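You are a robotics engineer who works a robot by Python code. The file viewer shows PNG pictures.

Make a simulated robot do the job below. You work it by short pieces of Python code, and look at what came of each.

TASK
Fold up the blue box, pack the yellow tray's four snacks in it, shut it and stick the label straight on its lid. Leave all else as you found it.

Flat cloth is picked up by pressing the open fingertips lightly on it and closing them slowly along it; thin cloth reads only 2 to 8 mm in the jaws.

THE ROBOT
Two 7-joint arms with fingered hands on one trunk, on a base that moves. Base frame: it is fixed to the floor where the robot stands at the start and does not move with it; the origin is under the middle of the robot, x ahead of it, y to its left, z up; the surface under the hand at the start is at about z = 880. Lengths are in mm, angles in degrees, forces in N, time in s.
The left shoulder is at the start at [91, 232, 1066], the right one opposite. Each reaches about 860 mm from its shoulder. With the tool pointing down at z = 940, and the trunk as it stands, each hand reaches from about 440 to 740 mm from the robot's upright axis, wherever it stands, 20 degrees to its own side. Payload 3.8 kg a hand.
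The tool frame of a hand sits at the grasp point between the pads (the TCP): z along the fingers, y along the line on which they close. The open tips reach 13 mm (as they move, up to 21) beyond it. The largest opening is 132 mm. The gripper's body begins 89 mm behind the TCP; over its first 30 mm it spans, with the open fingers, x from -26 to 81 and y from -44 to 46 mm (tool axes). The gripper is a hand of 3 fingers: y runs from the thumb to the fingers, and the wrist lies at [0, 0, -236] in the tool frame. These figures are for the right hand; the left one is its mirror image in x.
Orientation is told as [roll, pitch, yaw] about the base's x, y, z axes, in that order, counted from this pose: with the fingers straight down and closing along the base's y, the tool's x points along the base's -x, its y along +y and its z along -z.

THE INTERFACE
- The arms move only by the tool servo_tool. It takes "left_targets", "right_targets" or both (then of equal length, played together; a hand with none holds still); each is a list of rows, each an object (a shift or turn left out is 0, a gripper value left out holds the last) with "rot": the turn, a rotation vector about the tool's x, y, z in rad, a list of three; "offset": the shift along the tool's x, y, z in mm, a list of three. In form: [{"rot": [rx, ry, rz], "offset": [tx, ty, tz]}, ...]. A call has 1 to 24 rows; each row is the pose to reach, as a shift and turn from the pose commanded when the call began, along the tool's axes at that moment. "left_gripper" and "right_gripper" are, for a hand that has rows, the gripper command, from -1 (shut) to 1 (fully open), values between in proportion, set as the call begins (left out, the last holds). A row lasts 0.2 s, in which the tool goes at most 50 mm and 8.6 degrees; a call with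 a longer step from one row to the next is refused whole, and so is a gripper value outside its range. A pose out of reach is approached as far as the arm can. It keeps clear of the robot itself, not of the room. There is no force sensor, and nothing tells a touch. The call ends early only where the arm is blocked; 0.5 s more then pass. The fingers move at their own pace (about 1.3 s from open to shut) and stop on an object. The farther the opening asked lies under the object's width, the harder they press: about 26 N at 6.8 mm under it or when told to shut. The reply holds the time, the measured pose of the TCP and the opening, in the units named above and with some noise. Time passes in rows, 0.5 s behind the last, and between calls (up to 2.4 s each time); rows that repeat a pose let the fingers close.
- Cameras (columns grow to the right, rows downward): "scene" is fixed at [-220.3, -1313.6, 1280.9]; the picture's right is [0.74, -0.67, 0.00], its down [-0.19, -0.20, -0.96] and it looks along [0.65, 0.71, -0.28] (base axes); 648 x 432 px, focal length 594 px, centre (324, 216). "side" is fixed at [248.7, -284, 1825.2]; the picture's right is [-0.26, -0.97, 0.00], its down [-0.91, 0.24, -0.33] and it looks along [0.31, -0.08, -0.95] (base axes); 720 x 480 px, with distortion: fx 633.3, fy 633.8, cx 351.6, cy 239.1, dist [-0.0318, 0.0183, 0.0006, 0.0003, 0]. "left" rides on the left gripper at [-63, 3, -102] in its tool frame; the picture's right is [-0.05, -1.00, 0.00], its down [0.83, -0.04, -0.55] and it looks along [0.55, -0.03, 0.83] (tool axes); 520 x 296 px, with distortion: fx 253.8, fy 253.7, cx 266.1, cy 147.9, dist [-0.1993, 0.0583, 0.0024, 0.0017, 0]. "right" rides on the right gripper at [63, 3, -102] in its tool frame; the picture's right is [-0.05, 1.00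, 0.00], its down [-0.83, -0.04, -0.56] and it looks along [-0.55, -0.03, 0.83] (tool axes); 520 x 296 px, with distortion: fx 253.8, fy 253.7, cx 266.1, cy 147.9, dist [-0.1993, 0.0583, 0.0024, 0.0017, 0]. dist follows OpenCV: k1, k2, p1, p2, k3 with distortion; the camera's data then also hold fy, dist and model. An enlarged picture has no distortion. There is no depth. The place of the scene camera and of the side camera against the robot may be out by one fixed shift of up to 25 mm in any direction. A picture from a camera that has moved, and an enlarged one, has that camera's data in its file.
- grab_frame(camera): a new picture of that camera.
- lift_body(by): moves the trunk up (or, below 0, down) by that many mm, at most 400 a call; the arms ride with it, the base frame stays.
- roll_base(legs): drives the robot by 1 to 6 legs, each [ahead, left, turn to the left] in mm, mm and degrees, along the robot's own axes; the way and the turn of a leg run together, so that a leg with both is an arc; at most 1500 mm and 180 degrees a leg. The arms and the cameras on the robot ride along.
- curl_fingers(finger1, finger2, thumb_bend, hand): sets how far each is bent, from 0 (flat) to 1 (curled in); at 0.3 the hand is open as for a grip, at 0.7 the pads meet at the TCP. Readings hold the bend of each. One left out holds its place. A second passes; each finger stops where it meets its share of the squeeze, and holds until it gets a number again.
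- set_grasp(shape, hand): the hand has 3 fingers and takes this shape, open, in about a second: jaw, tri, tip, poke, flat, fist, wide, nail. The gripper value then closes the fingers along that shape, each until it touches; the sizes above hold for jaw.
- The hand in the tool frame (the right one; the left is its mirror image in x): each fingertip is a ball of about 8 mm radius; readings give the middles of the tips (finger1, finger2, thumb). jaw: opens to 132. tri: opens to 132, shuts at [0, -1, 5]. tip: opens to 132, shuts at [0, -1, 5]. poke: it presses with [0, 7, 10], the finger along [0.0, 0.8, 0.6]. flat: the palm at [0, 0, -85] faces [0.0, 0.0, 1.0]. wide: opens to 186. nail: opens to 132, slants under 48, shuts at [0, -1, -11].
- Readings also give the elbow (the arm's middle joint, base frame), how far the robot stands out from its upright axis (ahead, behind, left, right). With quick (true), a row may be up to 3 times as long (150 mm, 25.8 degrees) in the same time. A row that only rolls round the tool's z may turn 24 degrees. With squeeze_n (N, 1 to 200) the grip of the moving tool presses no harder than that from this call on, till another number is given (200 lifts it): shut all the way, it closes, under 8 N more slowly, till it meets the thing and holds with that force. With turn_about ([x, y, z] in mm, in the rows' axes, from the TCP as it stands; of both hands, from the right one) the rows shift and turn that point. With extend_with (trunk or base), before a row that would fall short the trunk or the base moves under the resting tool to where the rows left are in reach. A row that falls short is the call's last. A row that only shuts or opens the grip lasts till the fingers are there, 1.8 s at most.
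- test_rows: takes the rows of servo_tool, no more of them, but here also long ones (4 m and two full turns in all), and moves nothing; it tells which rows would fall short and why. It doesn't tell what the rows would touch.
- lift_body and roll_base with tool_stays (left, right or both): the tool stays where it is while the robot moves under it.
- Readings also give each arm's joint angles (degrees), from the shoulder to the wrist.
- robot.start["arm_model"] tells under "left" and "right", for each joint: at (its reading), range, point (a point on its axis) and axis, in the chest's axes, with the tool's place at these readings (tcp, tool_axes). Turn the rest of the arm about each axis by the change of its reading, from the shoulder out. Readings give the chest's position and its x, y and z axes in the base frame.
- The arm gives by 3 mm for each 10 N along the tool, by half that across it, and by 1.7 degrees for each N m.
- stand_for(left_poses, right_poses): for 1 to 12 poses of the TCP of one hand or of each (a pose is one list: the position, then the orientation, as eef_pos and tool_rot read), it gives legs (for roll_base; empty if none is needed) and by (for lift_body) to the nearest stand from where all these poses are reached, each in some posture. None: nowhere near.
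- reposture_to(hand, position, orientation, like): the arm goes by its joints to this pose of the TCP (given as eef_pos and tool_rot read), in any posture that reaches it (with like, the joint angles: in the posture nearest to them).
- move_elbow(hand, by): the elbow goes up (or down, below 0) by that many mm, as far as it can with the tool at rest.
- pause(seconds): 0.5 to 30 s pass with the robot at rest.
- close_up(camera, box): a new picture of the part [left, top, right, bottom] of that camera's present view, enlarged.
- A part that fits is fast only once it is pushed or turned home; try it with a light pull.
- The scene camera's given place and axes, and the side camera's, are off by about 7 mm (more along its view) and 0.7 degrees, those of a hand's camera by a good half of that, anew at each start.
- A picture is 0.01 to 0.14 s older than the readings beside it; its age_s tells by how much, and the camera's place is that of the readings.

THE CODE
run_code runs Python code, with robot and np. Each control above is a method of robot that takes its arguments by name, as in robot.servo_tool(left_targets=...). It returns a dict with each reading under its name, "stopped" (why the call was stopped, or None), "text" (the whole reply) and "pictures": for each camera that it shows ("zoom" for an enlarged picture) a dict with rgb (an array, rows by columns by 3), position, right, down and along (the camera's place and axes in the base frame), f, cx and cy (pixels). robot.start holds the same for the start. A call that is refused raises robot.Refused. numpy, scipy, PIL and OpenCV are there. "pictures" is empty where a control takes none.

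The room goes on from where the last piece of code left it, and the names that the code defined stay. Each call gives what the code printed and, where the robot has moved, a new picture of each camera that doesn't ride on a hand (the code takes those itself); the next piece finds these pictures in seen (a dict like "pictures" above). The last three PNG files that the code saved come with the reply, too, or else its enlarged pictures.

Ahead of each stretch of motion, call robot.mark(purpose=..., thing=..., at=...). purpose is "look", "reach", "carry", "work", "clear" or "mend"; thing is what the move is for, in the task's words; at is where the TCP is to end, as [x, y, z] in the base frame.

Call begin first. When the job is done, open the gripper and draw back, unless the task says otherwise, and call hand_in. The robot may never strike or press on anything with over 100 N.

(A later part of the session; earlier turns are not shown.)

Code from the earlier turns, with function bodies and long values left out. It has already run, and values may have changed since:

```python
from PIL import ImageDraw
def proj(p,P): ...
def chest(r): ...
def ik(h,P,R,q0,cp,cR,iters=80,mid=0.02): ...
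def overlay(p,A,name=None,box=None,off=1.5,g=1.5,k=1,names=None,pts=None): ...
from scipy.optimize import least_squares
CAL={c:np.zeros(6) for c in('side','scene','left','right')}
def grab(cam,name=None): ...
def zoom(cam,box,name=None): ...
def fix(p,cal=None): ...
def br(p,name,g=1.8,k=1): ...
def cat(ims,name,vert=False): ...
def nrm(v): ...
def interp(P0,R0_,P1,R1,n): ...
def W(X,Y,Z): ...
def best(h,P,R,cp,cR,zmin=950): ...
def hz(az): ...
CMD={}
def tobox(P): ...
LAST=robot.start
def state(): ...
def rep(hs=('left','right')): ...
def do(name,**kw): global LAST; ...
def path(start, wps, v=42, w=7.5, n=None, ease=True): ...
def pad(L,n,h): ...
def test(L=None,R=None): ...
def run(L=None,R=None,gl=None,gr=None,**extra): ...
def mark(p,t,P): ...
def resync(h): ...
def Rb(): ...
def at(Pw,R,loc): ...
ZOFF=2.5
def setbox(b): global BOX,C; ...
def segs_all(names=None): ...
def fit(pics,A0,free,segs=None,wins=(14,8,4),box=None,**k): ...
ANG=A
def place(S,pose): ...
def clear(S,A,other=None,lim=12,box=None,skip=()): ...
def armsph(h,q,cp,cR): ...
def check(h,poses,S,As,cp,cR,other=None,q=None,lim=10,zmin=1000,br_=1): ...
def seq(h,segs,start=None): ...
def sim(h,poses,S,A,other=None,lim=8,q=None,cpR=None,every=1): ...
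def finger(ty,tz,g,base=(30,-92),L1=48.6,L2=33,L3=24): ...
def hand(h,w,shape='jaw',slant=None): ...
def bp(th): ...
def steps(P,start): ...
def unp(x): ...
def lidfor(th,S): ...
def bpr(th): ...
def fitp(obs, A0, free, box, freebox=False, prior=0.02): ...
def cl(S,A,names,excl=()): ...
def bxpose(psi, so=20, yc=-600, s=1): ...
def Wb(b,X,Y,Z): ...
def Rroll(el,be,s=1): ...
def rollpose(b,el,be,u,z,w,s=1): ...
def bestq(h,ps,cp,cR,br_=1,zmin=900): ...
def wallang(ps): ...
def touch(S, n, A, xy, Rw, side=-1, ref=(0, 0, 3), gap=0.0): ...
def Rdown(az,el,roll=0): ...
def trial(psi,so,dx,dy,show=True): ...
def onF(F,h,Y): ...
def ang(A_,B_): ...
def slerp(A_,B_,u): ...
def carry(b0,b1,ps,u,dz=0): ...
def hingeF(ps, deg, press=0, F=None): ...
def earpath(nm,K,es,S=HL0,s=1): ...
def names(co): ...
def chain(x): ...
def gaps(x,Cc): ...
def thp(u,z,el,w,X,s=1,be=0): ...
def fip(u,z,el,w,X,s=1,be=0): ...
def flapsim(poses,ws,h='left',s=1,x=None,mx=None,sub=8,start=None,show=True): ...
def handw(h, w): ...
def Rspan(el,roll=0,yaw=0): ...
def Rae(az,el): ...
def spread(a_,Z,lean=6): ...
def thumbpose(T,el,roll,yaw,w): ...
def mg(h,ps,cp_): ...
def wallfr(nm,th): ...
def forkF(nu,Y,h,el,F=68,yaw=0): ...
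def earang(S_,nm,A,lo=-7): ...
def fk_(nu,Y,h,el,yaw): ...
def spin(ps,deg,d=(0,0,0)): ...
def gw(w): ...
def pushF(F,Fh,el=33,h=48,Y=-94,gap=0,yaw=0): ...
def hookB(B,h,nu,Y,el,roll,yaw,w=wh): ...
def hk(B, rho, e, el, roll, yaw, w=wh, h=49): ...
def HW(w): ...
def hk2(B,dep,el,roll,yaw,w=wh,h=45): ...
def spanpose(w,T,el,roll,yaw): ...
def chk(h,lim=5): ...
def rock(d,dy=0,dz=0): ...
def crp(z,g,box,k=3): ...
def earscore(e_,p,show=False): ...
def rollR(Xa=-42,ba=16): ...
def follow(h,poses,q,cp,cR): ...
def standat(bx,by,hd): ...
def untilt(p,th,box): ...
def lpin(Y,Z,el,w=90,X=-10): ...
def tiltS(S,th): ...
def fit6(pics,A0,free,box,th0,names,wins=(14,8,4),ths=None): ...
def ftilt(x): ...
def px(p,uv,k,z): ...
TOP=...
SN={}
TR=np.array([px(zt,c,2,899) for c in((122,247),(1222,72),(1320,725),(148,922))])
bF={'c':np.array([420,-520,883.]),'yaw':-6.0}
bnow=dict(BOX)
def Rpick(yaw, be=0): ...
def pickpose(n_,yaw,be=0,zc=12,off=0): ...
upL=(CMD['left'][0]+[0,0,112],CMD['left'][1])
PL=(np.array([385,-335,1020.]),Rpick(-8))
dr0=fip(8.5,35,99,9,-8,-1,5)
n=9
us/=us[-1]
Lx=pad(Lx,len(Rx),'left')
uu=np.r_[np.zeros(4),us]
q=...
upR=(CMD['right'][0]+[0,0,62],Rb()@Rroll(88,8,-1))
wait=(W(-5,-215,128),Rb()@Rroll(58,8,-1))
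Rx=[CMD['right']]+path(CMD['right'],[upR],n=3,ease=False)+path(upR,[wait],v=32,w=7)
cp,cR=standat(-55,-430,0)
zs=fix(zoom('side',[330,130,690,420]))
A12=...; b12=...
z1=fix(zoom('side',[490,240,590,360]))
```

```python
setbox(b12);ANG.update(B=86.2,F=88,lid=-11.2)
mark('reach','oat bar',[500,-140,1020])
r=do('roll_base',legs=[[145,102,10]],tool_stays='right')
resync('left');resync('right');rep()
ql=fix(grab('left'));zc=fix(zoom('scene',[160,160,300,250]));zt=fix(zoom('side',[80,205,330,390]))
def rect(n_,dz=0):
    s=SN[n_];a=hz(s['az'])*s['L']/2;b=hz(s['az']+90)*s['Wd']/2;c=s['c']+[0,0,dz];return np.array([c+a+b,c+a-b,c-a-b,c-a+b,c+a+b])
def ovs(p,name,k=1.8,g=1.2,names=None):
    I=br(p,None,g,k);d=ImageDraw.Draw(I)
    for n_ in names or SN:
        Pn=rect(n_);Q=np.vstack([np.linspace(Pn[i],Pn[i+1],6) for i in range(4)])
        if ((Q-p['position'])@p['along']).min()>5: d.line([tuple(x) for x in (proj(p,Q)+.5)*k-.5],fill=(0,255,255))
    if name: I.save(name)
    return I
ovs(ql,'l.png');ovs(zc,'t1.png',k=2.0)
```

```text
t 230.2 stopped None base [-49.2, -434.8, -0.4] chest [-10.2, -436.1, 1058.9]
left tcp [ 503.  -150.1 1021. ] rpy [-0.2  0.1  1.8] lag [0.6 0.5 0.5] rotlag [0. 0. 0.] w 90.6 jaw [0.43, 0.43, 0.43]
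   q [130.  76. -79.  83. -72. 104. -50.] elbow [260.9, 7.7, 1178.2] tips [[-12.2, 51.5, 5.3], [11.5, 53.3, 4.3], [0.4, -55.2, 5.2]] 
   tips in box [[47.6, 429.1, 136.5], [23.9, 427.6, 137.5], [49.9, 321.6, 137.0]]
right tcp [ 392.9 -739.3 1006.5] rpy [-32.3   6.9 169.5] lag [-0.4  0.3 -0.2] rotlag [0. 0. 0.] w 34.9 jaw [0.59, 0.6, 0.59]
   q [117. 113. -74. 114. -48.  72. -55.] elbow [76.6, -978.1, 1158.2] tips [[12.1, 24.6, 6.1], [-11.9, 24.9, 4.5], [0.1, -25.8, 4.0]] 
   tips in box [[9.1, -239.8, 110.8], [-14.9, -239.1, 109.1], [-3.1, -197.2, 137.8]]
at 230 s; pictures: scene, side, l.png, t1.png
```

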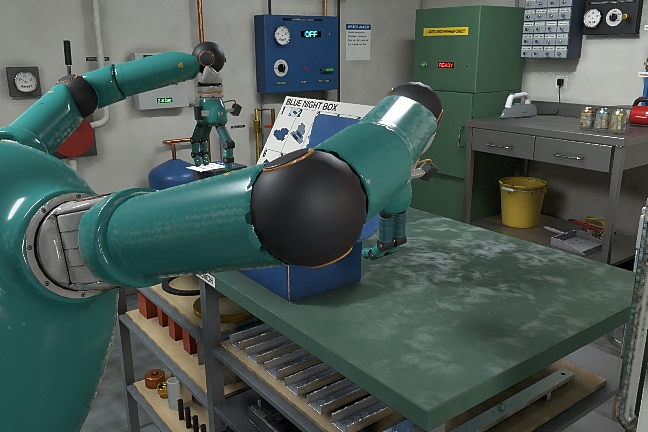

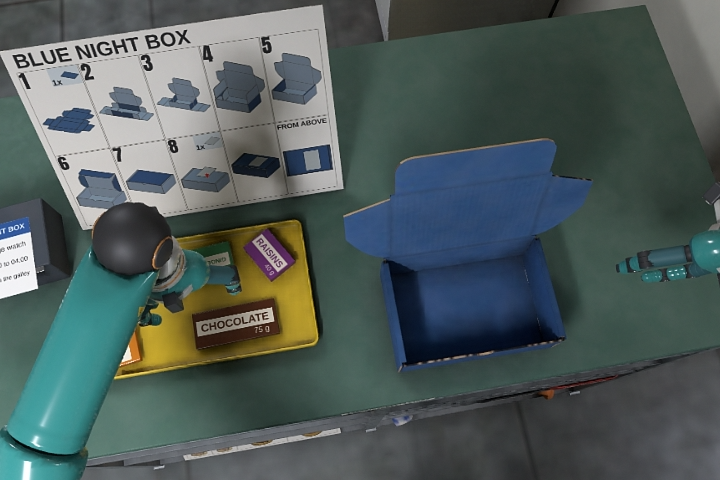

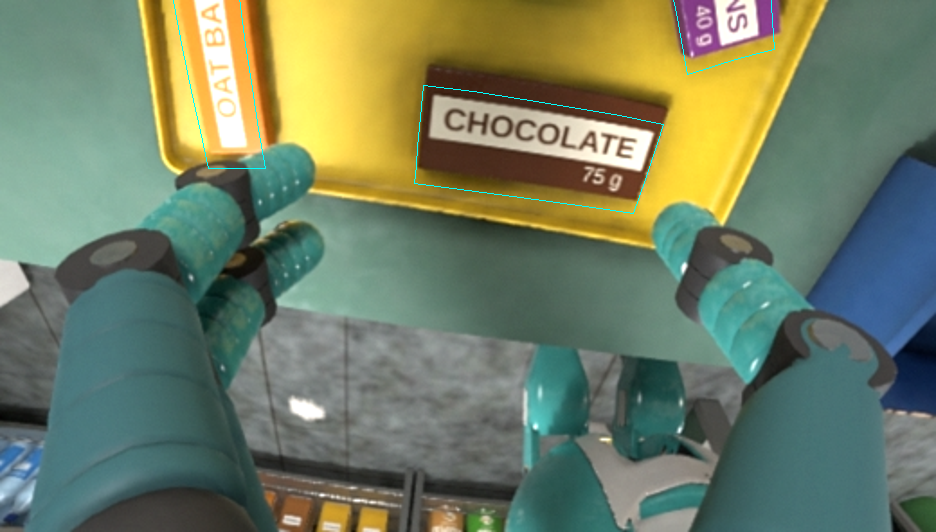

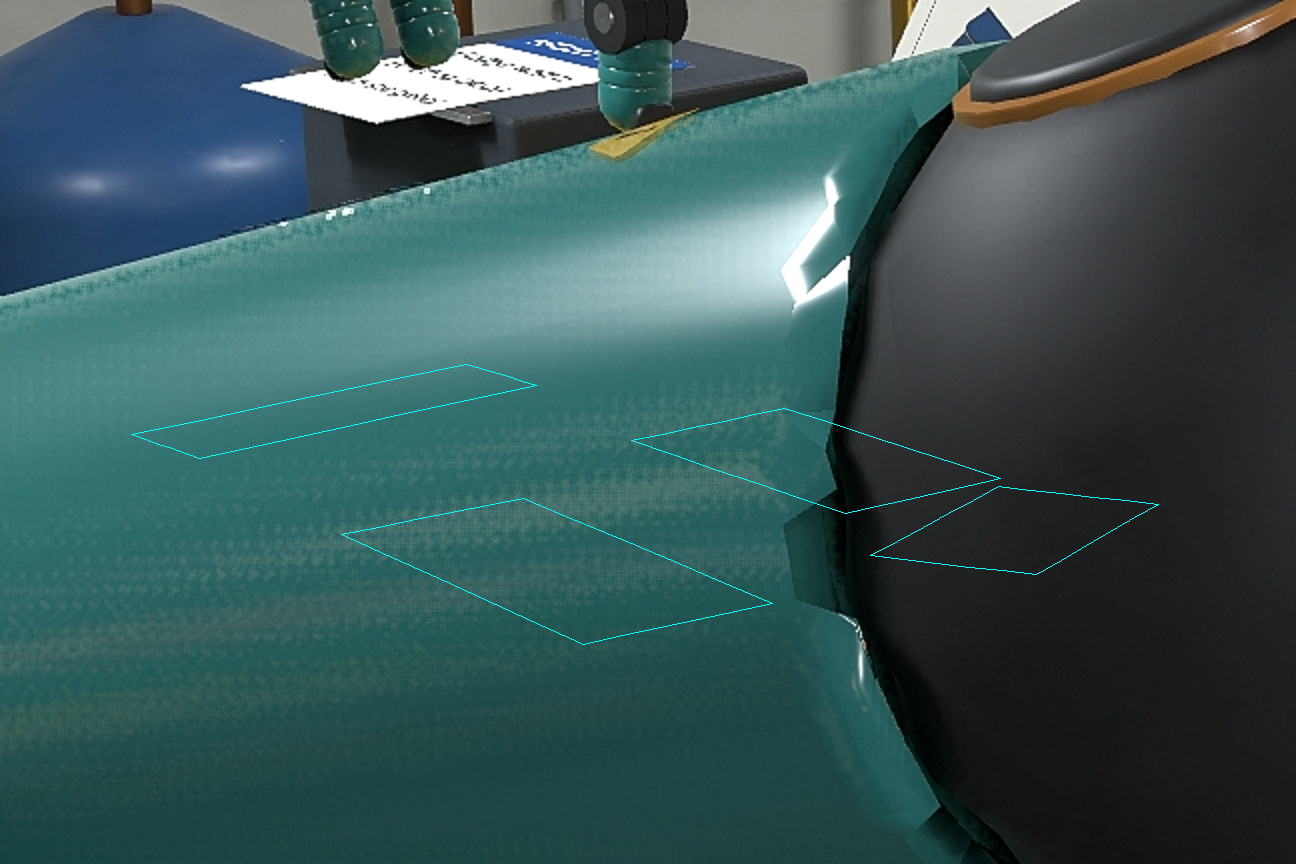

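```python
S_=state()
za=fix(zoom('side',[120,240,260,340]));zb=fix(zoom('side',[600,230,720,310]))
def marks(p,Pw,k,g=1.3,r=8):
    I=br(p,None,g,k);d=ImageDraw.Draw(I)
    for P_ in Pw:
        u,v=(proj(p,P_[None])[0]+.5)*k-.5;rr=r*p['f']*k/((P_-p['position'])@p['along']);d.ellipse([u-rr,v-rr,u+rr,v+rr],outline=(255,0,0))
    return I
cat([marks(za,S_['left_w'],1.2),marks(zb,S_['right_w'],1.2)],'t1.png')
qr=fix(grab('right'));cat([overlay(ql,ANG,None,off=0,k=1.6),overlay(qr,ANG,None,off=0,k=1.6)],'t2.png',vert=True)
```

```text
at 230 s; pictures: t1.png, t2.png
```

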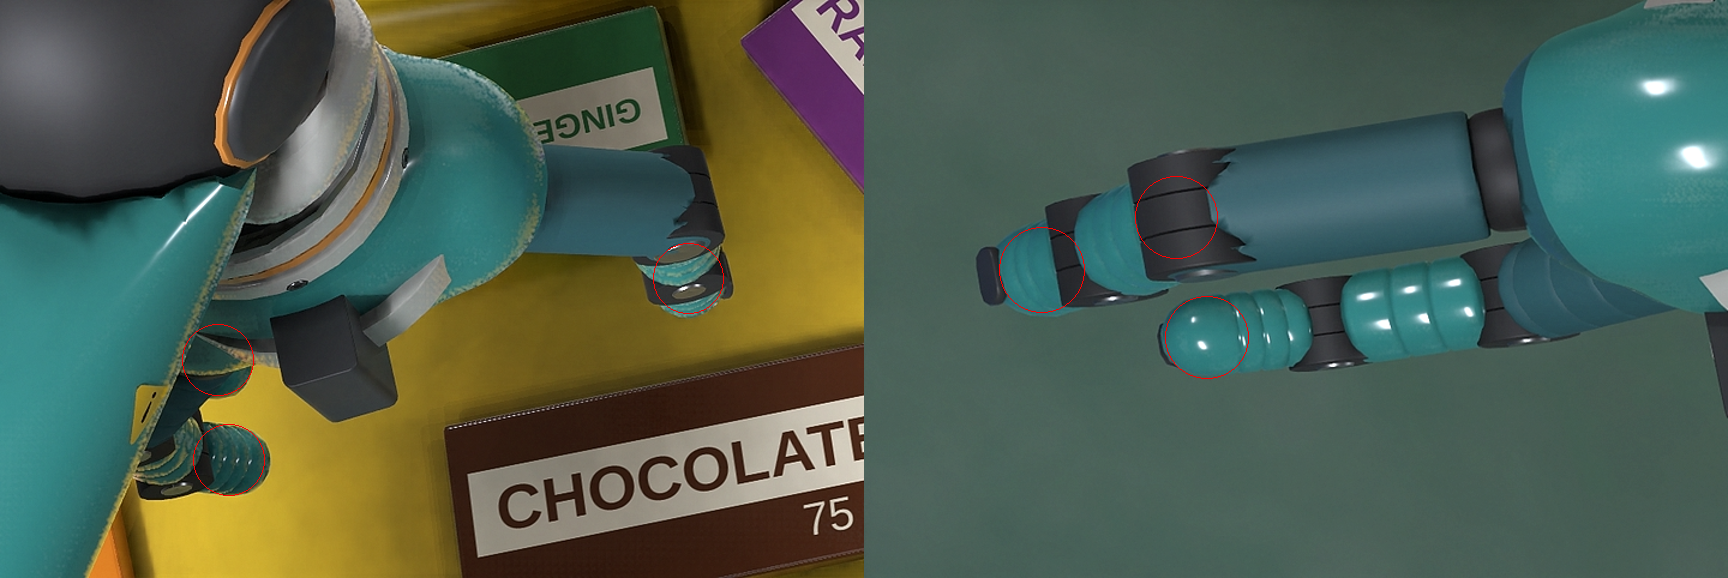

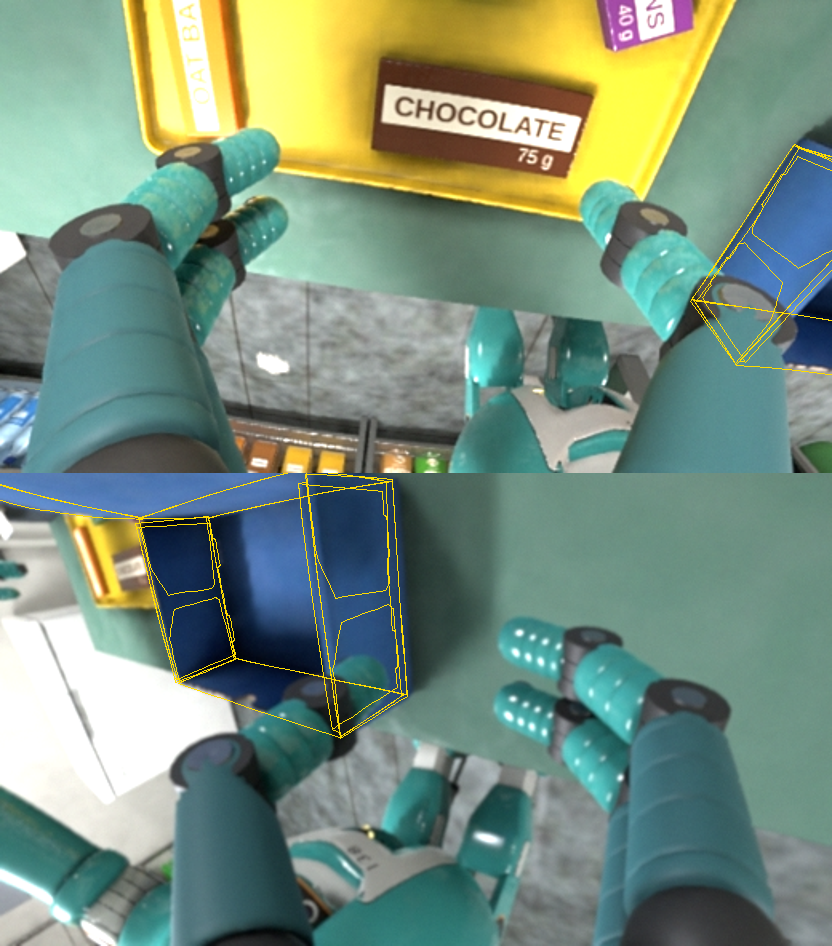

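```python
print(CAL)
zl=fix(zoom('left',[220,0,450,130]));br(zl,'t1.png',1.1,2.6)
ovs(zt,'t2.png',k=2.0)
```

```text
{'side': array([ 11.1, -13.5,   4.1,   0.1,   0.2,   0.2]), 'scene': array([  4. ,  -0.9, -11.6,  -0.1,   0.2,   0.4]), 'left': array([ 0., -0.,  0.,  0.,  0.,  0.]), 'right': array([-2.7,  4. , -4.7,  0.2, -0.4, -0.4])}
at 230 s; pictures: t1.png, t2.png
```

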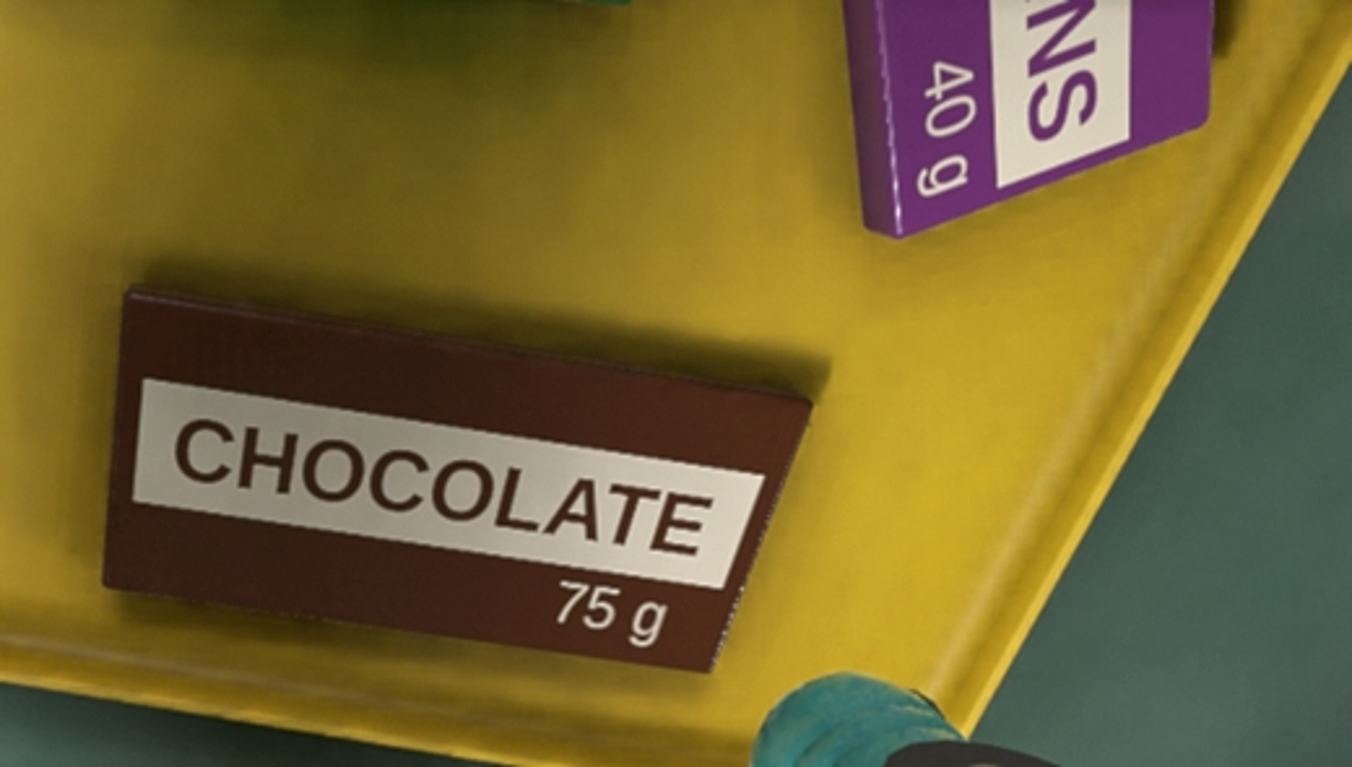

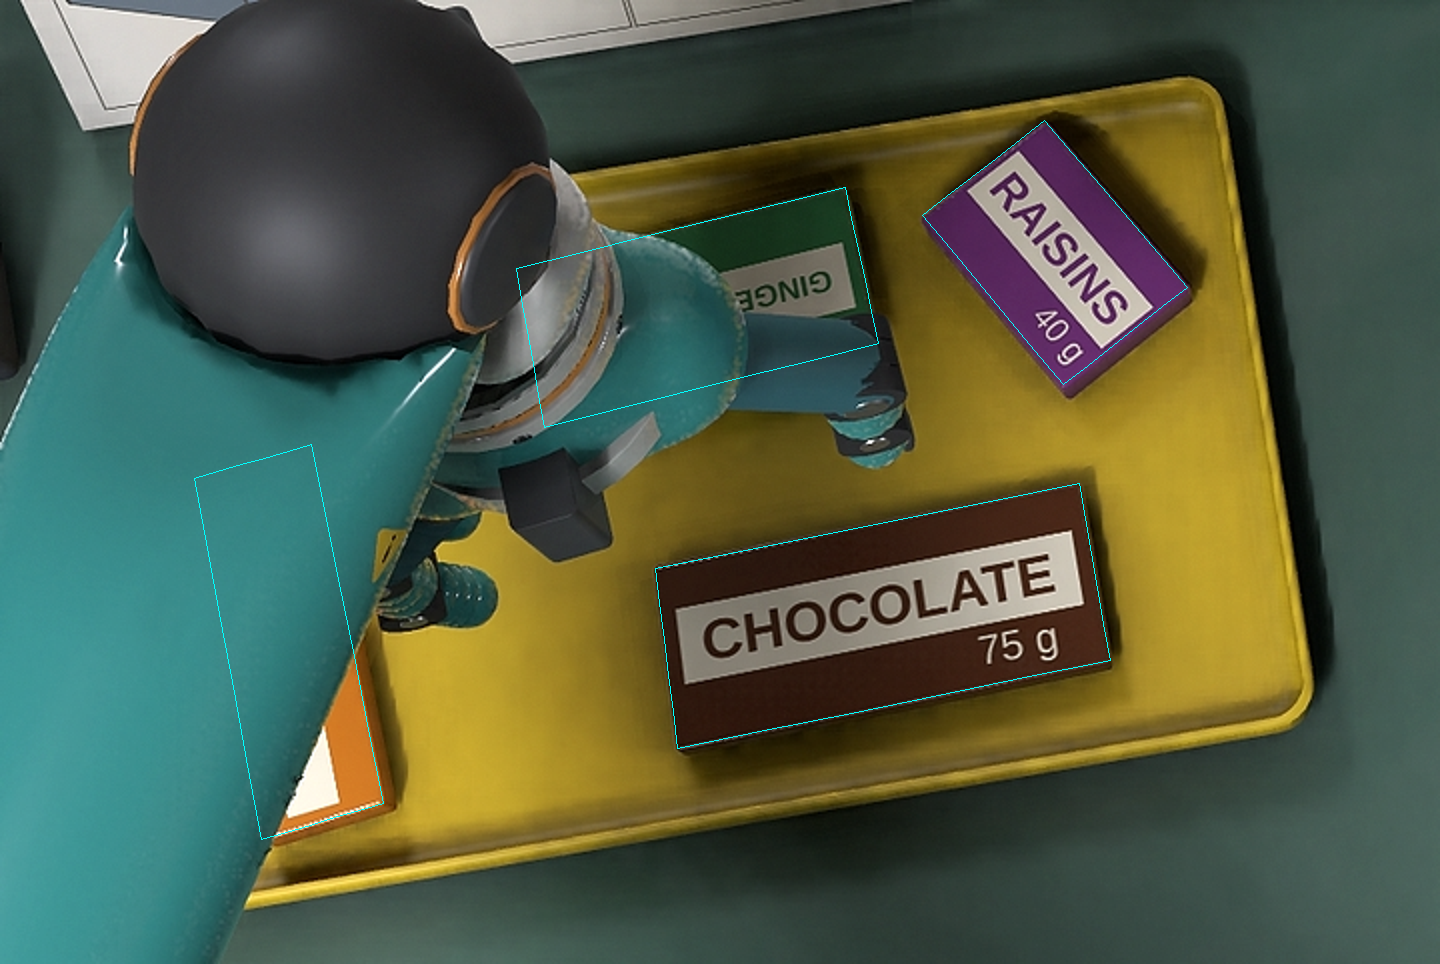

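```python
z1=zoom('left',[120,70,210,160]);z2=zoom('left',[340,95,430,160]);z3=zoom('left',[420,70,520,240])
cat([marks(z1,S_['left_w'],1.6,1.3,7.8),marks(z2,S_['left_w'],1.6,1.3,8.6)],'t1.png',vert=True)
overlay(z3,ANG,'t2.png',off=0,k=2.4,g=1.6,names=['floor','oL','F'])
for z_ in(z1,z2): print(((proj(z_,S_['left_w'])+.5)*1.6-.5).round(1),z_['rgb'].shape)
```

```text
[[ 399.2  205.4]
 [ 421.7  417.1]
 [1467.   369.1]] (295, 520, 3)
[[-1169.4   102.3]
 [-1138.3   395.2]
 [  307.5   328.7]] (295, 520, 3)
at 230 s; pictures: t1.png, t2.png
```

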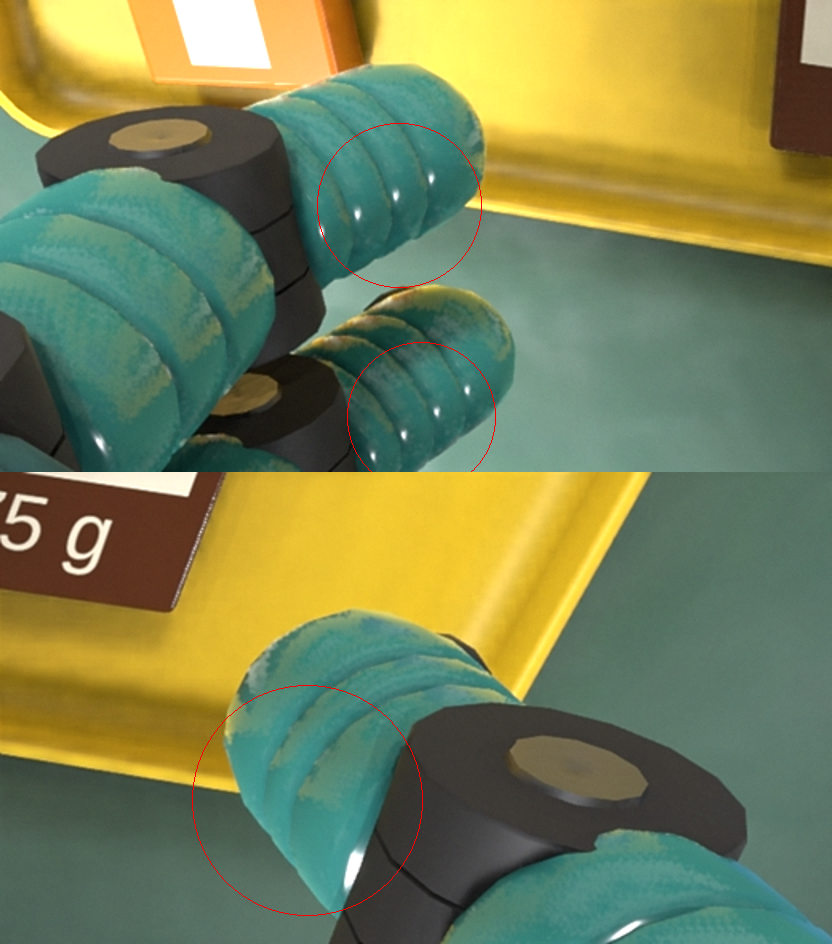

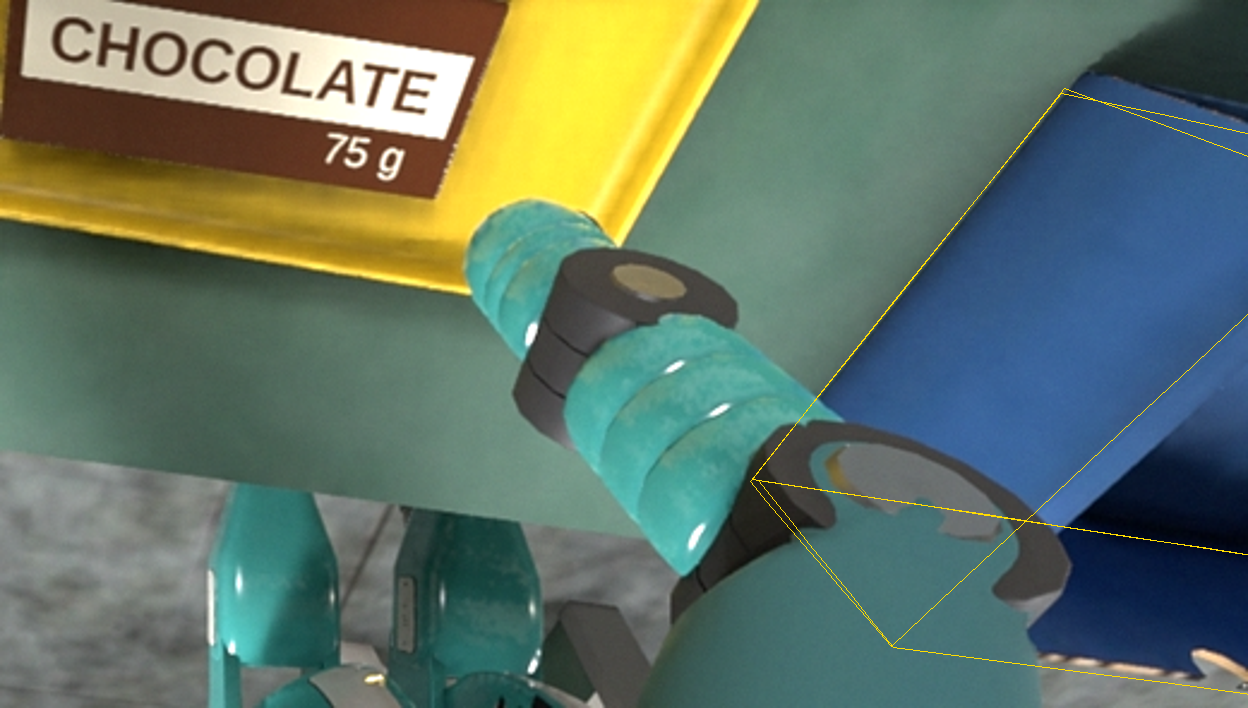

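```python
def uvk(uv,k): return (np.array(uv,float)+.5)/k-.5
zl0=zoom('left',[220,0,450,130])
cl=[((143,379),(675,608)),((765,475),(1072,531)),((724,589),(1083,606)),((133,501),(685,685))];rl=[((999,186),(1103,347)),((1129,138),(1153,306))]
def fcal(x):
    cal={'left':x[:6]};o=[]
    for z_,P_,uv in((z1,S_['left_w'][0],(405,143)),(z1,S_['left_w'][1],(441,359)),(z2,S_['left_w'][2],(346,253))):
        p=fix(z_,cal);o+=list((proj(p,P_[None])[0]-uvk(uv,1.6))/p['f']*((P_-p['position'])@p['along'])/0.8)
    p=fix(z3,cal);P_=W(75.3,117,-1.5+ZOFF*0.5);o+=list((proj(p,P_[None])[0]-uvk((1090,70),2.4))/p['f']*((P_-p['position'])@p['along'])/2.0)
    p=fix(zl0,cal)
    for lst,z in((cl,x[6]),(rl,x[7])):
        for a,b in lst:
            P_=px(zt,b,2,z);o+=list((proj(p,P_[None])[0]-uvk(a,2.6))/p['f']*((P_-p['position'])@p['along'])/0.7)
    return np.r_[o,x[:3]/4,x[3:6]/0.45]
s=least_squares(fcal,np.r_[np.zeros(6),895,902]);print(s.x.round(2),s.fun.round(1));CAL['left']=s.x[:6]
ql=fix(grab('left'));ovs(ql,'l.png')
```

```text
[ -0.6   5.1   2.7  -0.1  -0.6  -0.3 892.3 897.8] [ 0.3 -0.2 -1.4  0.5  0.6  0.4 -1.4 -1.2  0.8 -0.3 -0.2  0.3 -1.  -0.1  0.8  0.4  0.5  0.1 -0.1 -0.4 -0.1  1.3  0.7 -0.3 -1.3 -0.7]
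at 230 s; pictures: l.png
```

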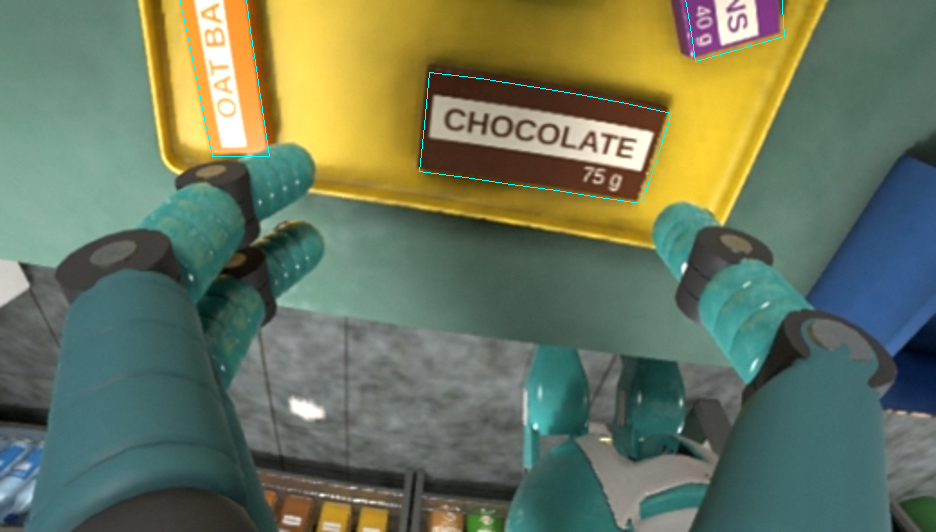

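```python
ZT=882.0;HT={'oat':13,'bis':12.5,'rai':16,'cho':10.5}
for n_,cs in TOP.items():
    Pn=np.array([px(zt,c,2,ZT+HT[n_]) for c in cs]);e1=(Pn[1]-Pn[0]+Pn[2]-Pn[3])/2;e2=(Pn[2]-Pn[1]+Pn[3]-Pn[0])/2
    if np.linalg.norm(e1)<np.linalg.norm(e2): e1,e2=e2,e1
    SN[n_]=dict(c=Pn.mean(0),L=np.linalg.norm(e1),Wd=np.linalg.norm(e2),az=np.degrees(np.arctan2(e1[1],e1[0]))%180,h=HT[n_]);print(n_,{k:np.round(v,1) for k,v in SN[n_].items()})
def grasp(n_,off,side=0,zc=11.2):
    s=SN[n_];return at([*(s['c'][:2]+off*hz(s['az'])[:2]+side*hz(s['az']+90)[:2]),ZT+zc],Rpick(s['az']),(0,0,5))
def objS(n_,off,zc=11.2):
    s=SN[n_];o=[]
    for a in np.linspace(-1,1,7):
        for b in(-1,1):
            for z in(1,s['h']-1): o.append((-(a*(s['L']/2-1)-off),b*(s['Wd']/2-1),5+zc-z,1,5))
    return np.array(o)
def setdown(X,Y,zb,off,zc=11.2,dz=0): return at(W(X+off,Y,zb+zc+dz),Rb()@Rroll(90,0,1),(0,0,5))
def up(ps,d,v=(0,0,0)): return (ps[0]+np.array([0,0,d])+np.array(v,float),ps[1])
g=grasp('oat',-14,-2.0,11.6)
La=path(CMD['left'],[up(g,62,(0,-12,0)),up(g,30),g],v=36)
S_=place(hand('left',43),g);a_,b_=TR[0],TR[3];nn=nrm(np.cross(b_-a_,[0,0,1]));nn*=np.sign(nn[1])
print('rim gap',[(round(-(s[:3]-a_)@nn-s[3],1),round(s[2]-ZT)) for s in S_[(S_[:,2]<ZT+26)&((S_[:,4]==0)|(S_[:,4]==3))]])
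pl=setdown(3,-38,1.5,-14,11.6,0.5)
Lb=path(g,[up(g,45),(W(-30,260,108),interp(*g,*pl,4)[1][1]),(W(-14,20,112),pl[1]),(W(-11,-30,88),pl[1]),up(pl,30,Rb()@np.array([0,2.,0])),pl],v=44)
SRr=place(hand('right',35),state()['right'])
q=sim('left',La,hand('left',43),ANG,lim=10,every=4)
q=sim('left',Lb,np.vstack([hand('left',42),objS('oat',-14)]),ANG,other=SRr,lim=12,q=q,every=4)
print(len(La),len(Lb));r=test(L=La+Lb[::2])
```

```text
oat {'c': array([525.4, -16.9, 895. ]), 'L': np.float64(108.8), 'Wd': np.float64(34.6), 'az': np.float64(2.1), 'h': np.int64(13)}
bis {'c': array([ 592.9, -148.3,  894.5]), 'L': np.float64(99.4), 'Wd': np.float64(50.4), 'az': np.float64(89.8), 'h': np.float64(12.5)}
rai {'c': array([ 580.8, -254.3,  898. ]), 'L': np.float64(68.6), 'Wd': np.float64(46.2), 'az': np.float64(25.2), 'h': np.int64(16)}
cho {'c': array([ 488.5, -182.1,  892.5]), 'L': np.float64(124.2), 'Wd': np.float64(53.0), 'az': np.float64(86.6), 'h': np.float64(10.5)}
rim gap [(np.float64(0.2), 22), (np.float64(2.8), 17), (np.float64(6.0), 12), (np.float64(8.7), 3), (np.float64(3.3), 22), (np.float64(5.9), 17)]
l 0 [ 42. 391. 134.] [131  77 -83  83 -72 102 -52]  
l 4 [ 38. 500.  68.] [122  85 -85  78 -76  95 -68]  
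l 5 [ 37. 507.  36.] [118  86 -85  79 -76  91 -68]  tray:th -2.7, tray:thumb 2.1
l 6 [ 37. 507.  20.] [116  86 -85  80 -77  89 -68]  table:f1 4.0, tray:th -8.6, tray:thumb -9.2
l 0 [ 37. 507.  41.] [117  86 -83  79 -77  92 -68]  tray:f1 -1.1, tray:body -1.0
l 4 [  0. 370.  89.] [126  83 -81  99 -72  96 -45]  
l 8 [-27. 209. 109.] [134  66 -80 106 -67  94 -23]  
l 12 [-15.  41. 112.] [140  39 -81  88 -66  92 -16]  
l 16 [-11. -38.  19.] [134  24 -85  80 -73  84 -13]  floor:f1 -0.0, floor:body -0.6, eFR:thumb 11.4, sR:thumb 8.2, iR:thumb 6.2, table:f1 3.0, table:body 2.4
7 17
16 rows: every row is in reach
left fingertips at the last pose, as now bent (base frame): [[423.0, -506.0, 893.0], [399.0, -502.0, 893.0], [400.0, -611.0, 893.0]]
at 230 s; pictures: scene, side
```

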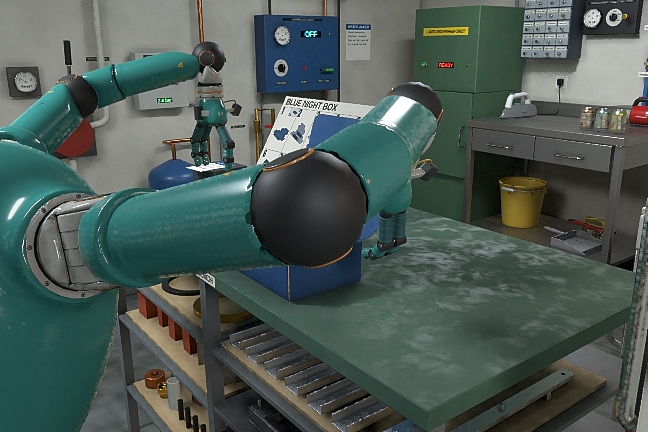

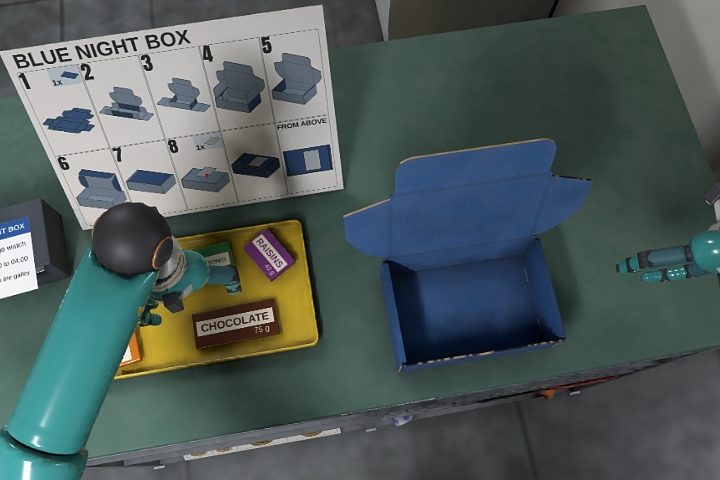

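```python
g=grasp('oat',-20,-2.3,11.6)
La=path(CMD['left'],[up(g,62,(0,-12,0)),up(g,30),g],v=34)
mark('reach','oat bar',g[0]);run(L=La,gl=43);ok=chk('left',3.5);print((state()['left_w']-[0,0,ZT]).round(1))
ql=fix(grab('left'));im=ovs(ql,None,names=['oat'])
if ok: run(L=[g],gl=0,squeeze_n=12);rep(('left',))
ql=fix(grab('left'));cat([im,ovs(ql,None,names=['oat'])],'l.png',vert=True)
```

```text
NOTE ["left joints allow a turn about the tool's z of: [100.0, -240.0]"]
left lag [-0.4 -0.4  1.4] w 42.9 [0.57, 0.57, 0.57] [[39.0, 536.4, 15.9], [14.1, 532.1, 15.5], [35.4, 475.0, 17.0]]
[[516.5   9.4  12.9]
 [491.2   7.8  12.5]
 [506.3 -51.3  14. ]]
NOTE ["left joints allow a turn about the tool's z of: [100.0, -240.0]"]
t 233.3 stopped None base [-49.1, -434.8, -0.4] chest [-9.2, -436.6, 1061.0]
left tcp [505.  -20.3 900.3] rpy [ 0.  -0.2  2.2] lag [-0.5 -0.3  1.7] rotlag [ 0.  -0.2  0.1] w 32.4 jaw [0.61, 0.61, 0.6]
   q [114.  87. -82.  83. -78.  89. -66.] elbow [213.5, 61.4, 1133.7] tips [[-11.9, 23.1, 4.9], [11.8, 22.6, 5.0], [-0.1, -24.1, 3.4]] 
   tips in box [[39.2, 530.2, 16.4], [15.8, 526.3, 16.3], [34.4, 481.8, 17.9]]
at 233 s; pictures: scene, side, l.png
```

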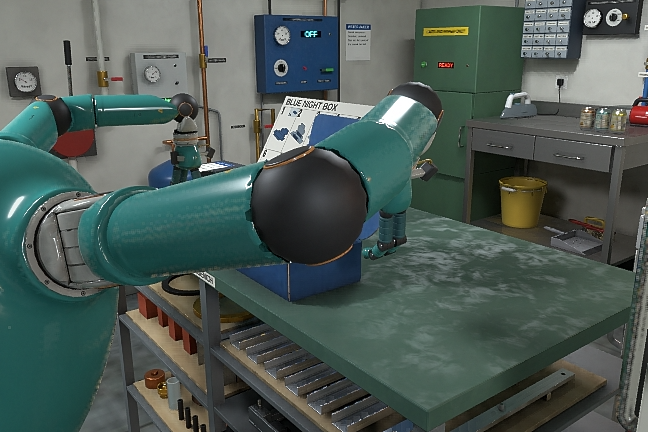

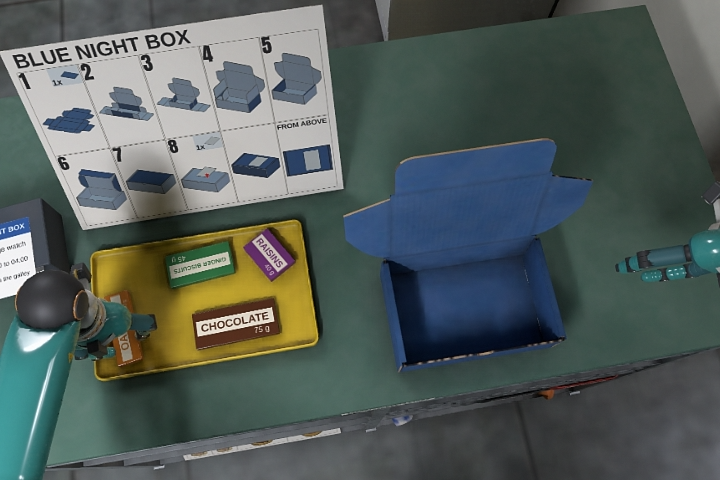

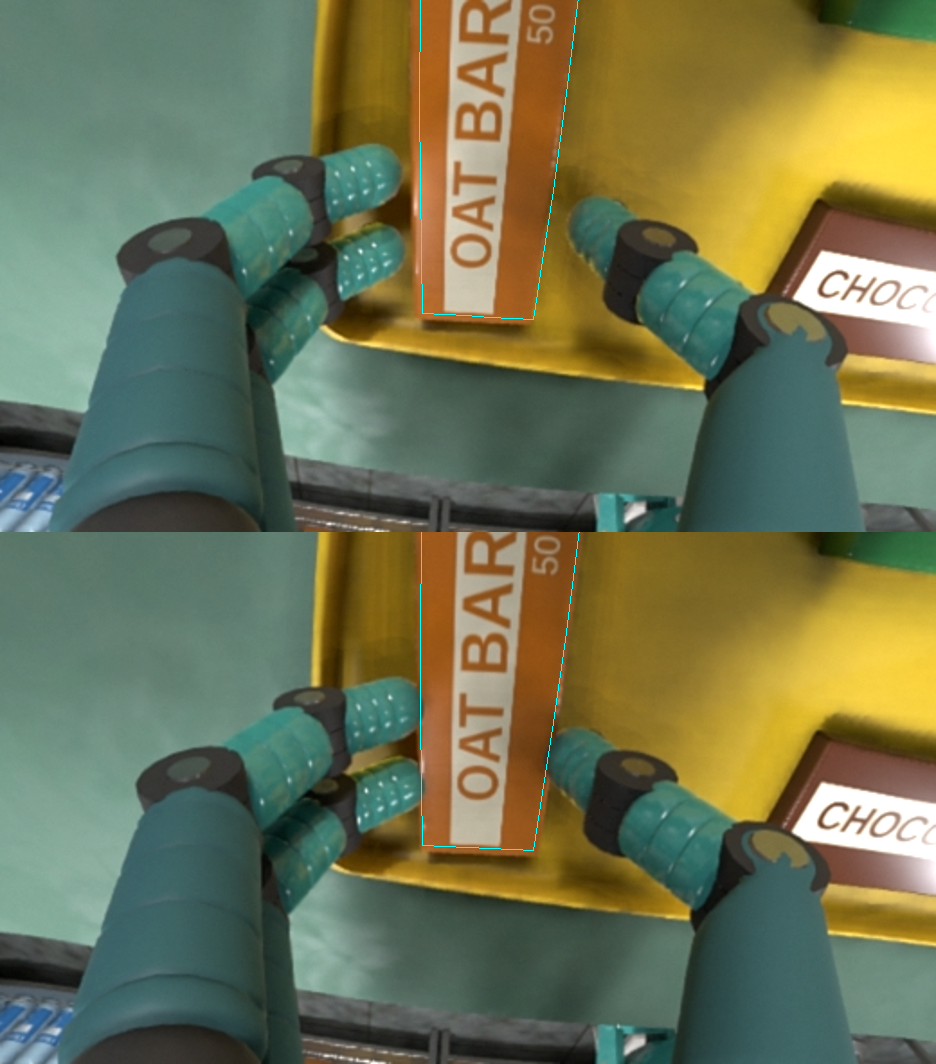

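```python
pl=setdown(3,-38,3,-20,11.6,0.3)
Lb=path(CMD['left'],[up(g,42,(0,-6,0)),(W(-26,260,108),interp(*g,*pl,4)[1][1]),(W(-17,20,114),pl[1]),(W(-17,-30,90),pl[1]),up(pl,30,Rb()@np.array([0,2.,0])),pl],v=44)
q=sim('left',Lb[3:],np.vstack([hand('left',42),objS('oat',-20)]),ANG,other=SRr,lim=10,every=20)
mark('carry','oat bar',pl[0]);run(L=Lb);rep(('left',))
ql=fix(grab('left'));overlay(ql,ANG,'l.png',off=0,k=1.8,g=1.6)
```

```text
l 0 [  8. 403.  80.] [123  85 -80  96 -74  96 -50]  
l 13 [-17. -38.  20.] [134  24 -85  82 -73  84 -11]  floor:f1 1.3, floor:body 0.7, sR:thumb 8.0, iR:thumb 6.2, table:f1 4.3, table:body 3.7
NOTE ["left joints allow a turn about the tool's z of: [160.0, -220.0]"]
t 237.1 stopped None base [-49.1, -434.7, -0.4] chest [-10.1, -434.7, 1057.9]
left tcp [ 400.6 -555.8  899.5] rpy [-0.1 -0.1 -6. ] lag [ 1.2 -0.1  0.6] rotlag [-0.1 -0.1  0.1] w 32.4 jaw [0.61, 0.61, 0.6]
   q [133.  24. -83.  81. -75.  86. -11.] elbow [344.5, -264.0, 1148.2] tips [[-11.9, 23.1, 4.9], [11.8, 22.6, 5.0], [-0.1, -24.1, 3.4]] 
   tips in box [[-3.9, -14.8, 15.6], [-27.6, -15.4, 15.4], [-15.6, -62.0, 17.1]]
at 237 s; pictures: scene, side, l.png
```

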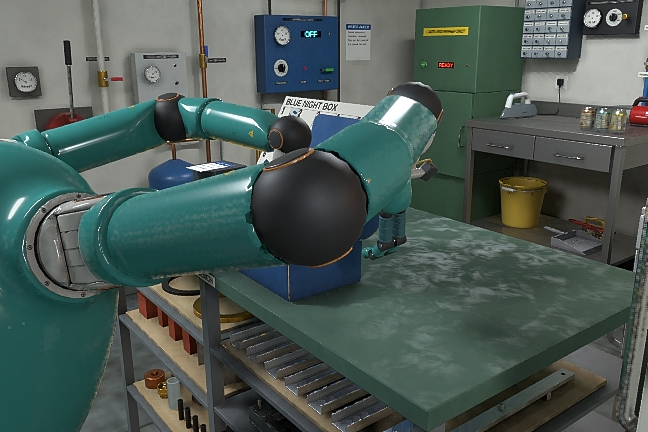

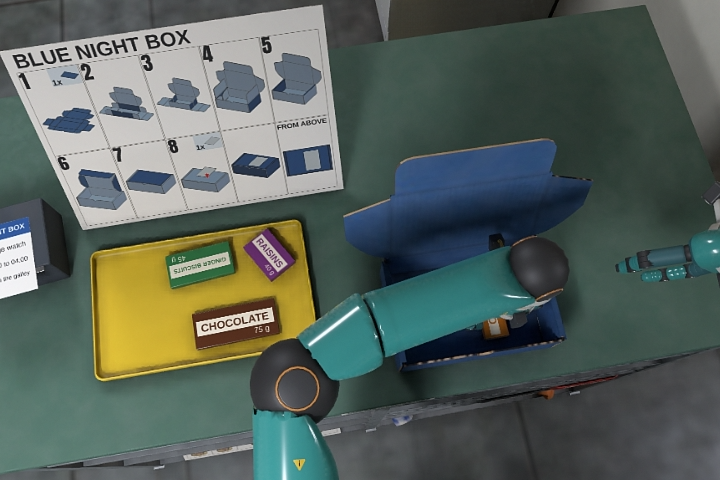

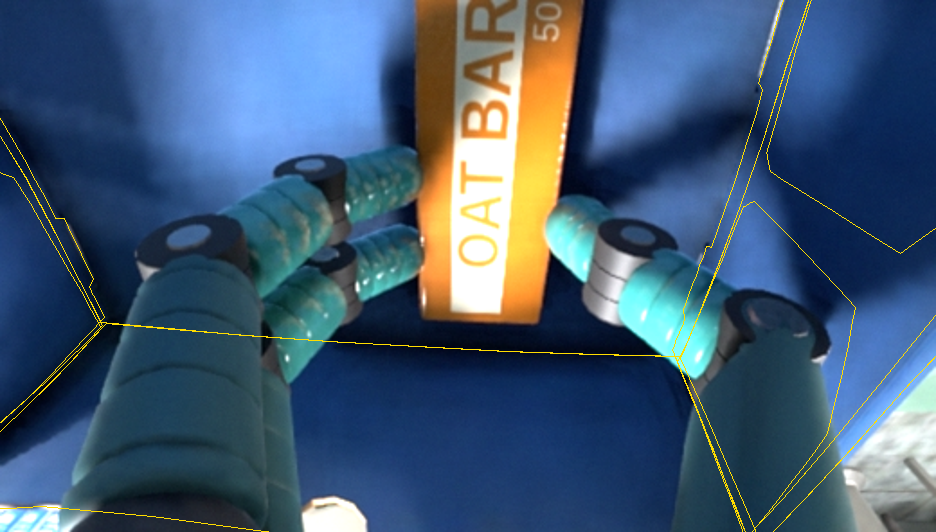

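```python
g=grasp('cho',-12,0,10.0)
pre=up(g,48)
Lc=[CMD['left']]+path(CMD['left'],[up(pl,26),(W(-20,-10,106),pl[1]),(W(-24,110,114),interp(*pl,*g,3)[0][1]),(W(0,250,100),interp(*pl,*g,5)[3][1]),pre],v=44,w=8)
q=sim('left',Lc,hand('left',42),ANG,other=SRr,lim=10,every=5);r=test(L=Lc+[g])
mark('clear','oat bar',W(-20,-10,106));run(L=Lc[:6],gl=42)
mark('reach','chocolate',g[0]);Lc2=Lc[6:]+path(pre,[up(g,22)],n=1)
run(L=Lc2,gl=63);chk('left')
ql=fix(grab('left'));ovs(ql,'l.png',names=['cho','bis','rai'])
```

```text
l 0 [-17. -38.  20.] [133  24 -83  81 -74  86 -11]  floor:f1 1.3, floor:fing 8.9, sR:thumb 8.0, iR:thumb 6.2, table:f1 4.3
l 5 [-22.  61. 111.] [140  42 -82  92 -66  91   3]  
l 10 [ -9. 196. 105.] [136  62 -83 101 -67  93  30]  
l 15 [ 32. 331.  66.] [127  75 -85  95 -73  92  44]  
17 rows: every row is in reach
left fingertips at the last pose, as now bent (base frame): [[465.0, -181.0, 892.0], [464.0, -205.0, 892.0], [512.0, -195.0, 893.0]]
NOTE ["left joints allow a turn about the tool's z of: [180.0, -190.0]"]
NOTE ["left joints allow a turn about the tool's z of: [210.0, -130.0]"]
left lag [ 1.8 -0.4  1.2] w 62.4 [0.51, 0.51, 0.51] [[-6.0, 341.4, 36.2], [-4.0, 316.6, 34.9], [75.5, 332.8, 37.2]]
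at 242 s; pictures: scene, side, l.png
```

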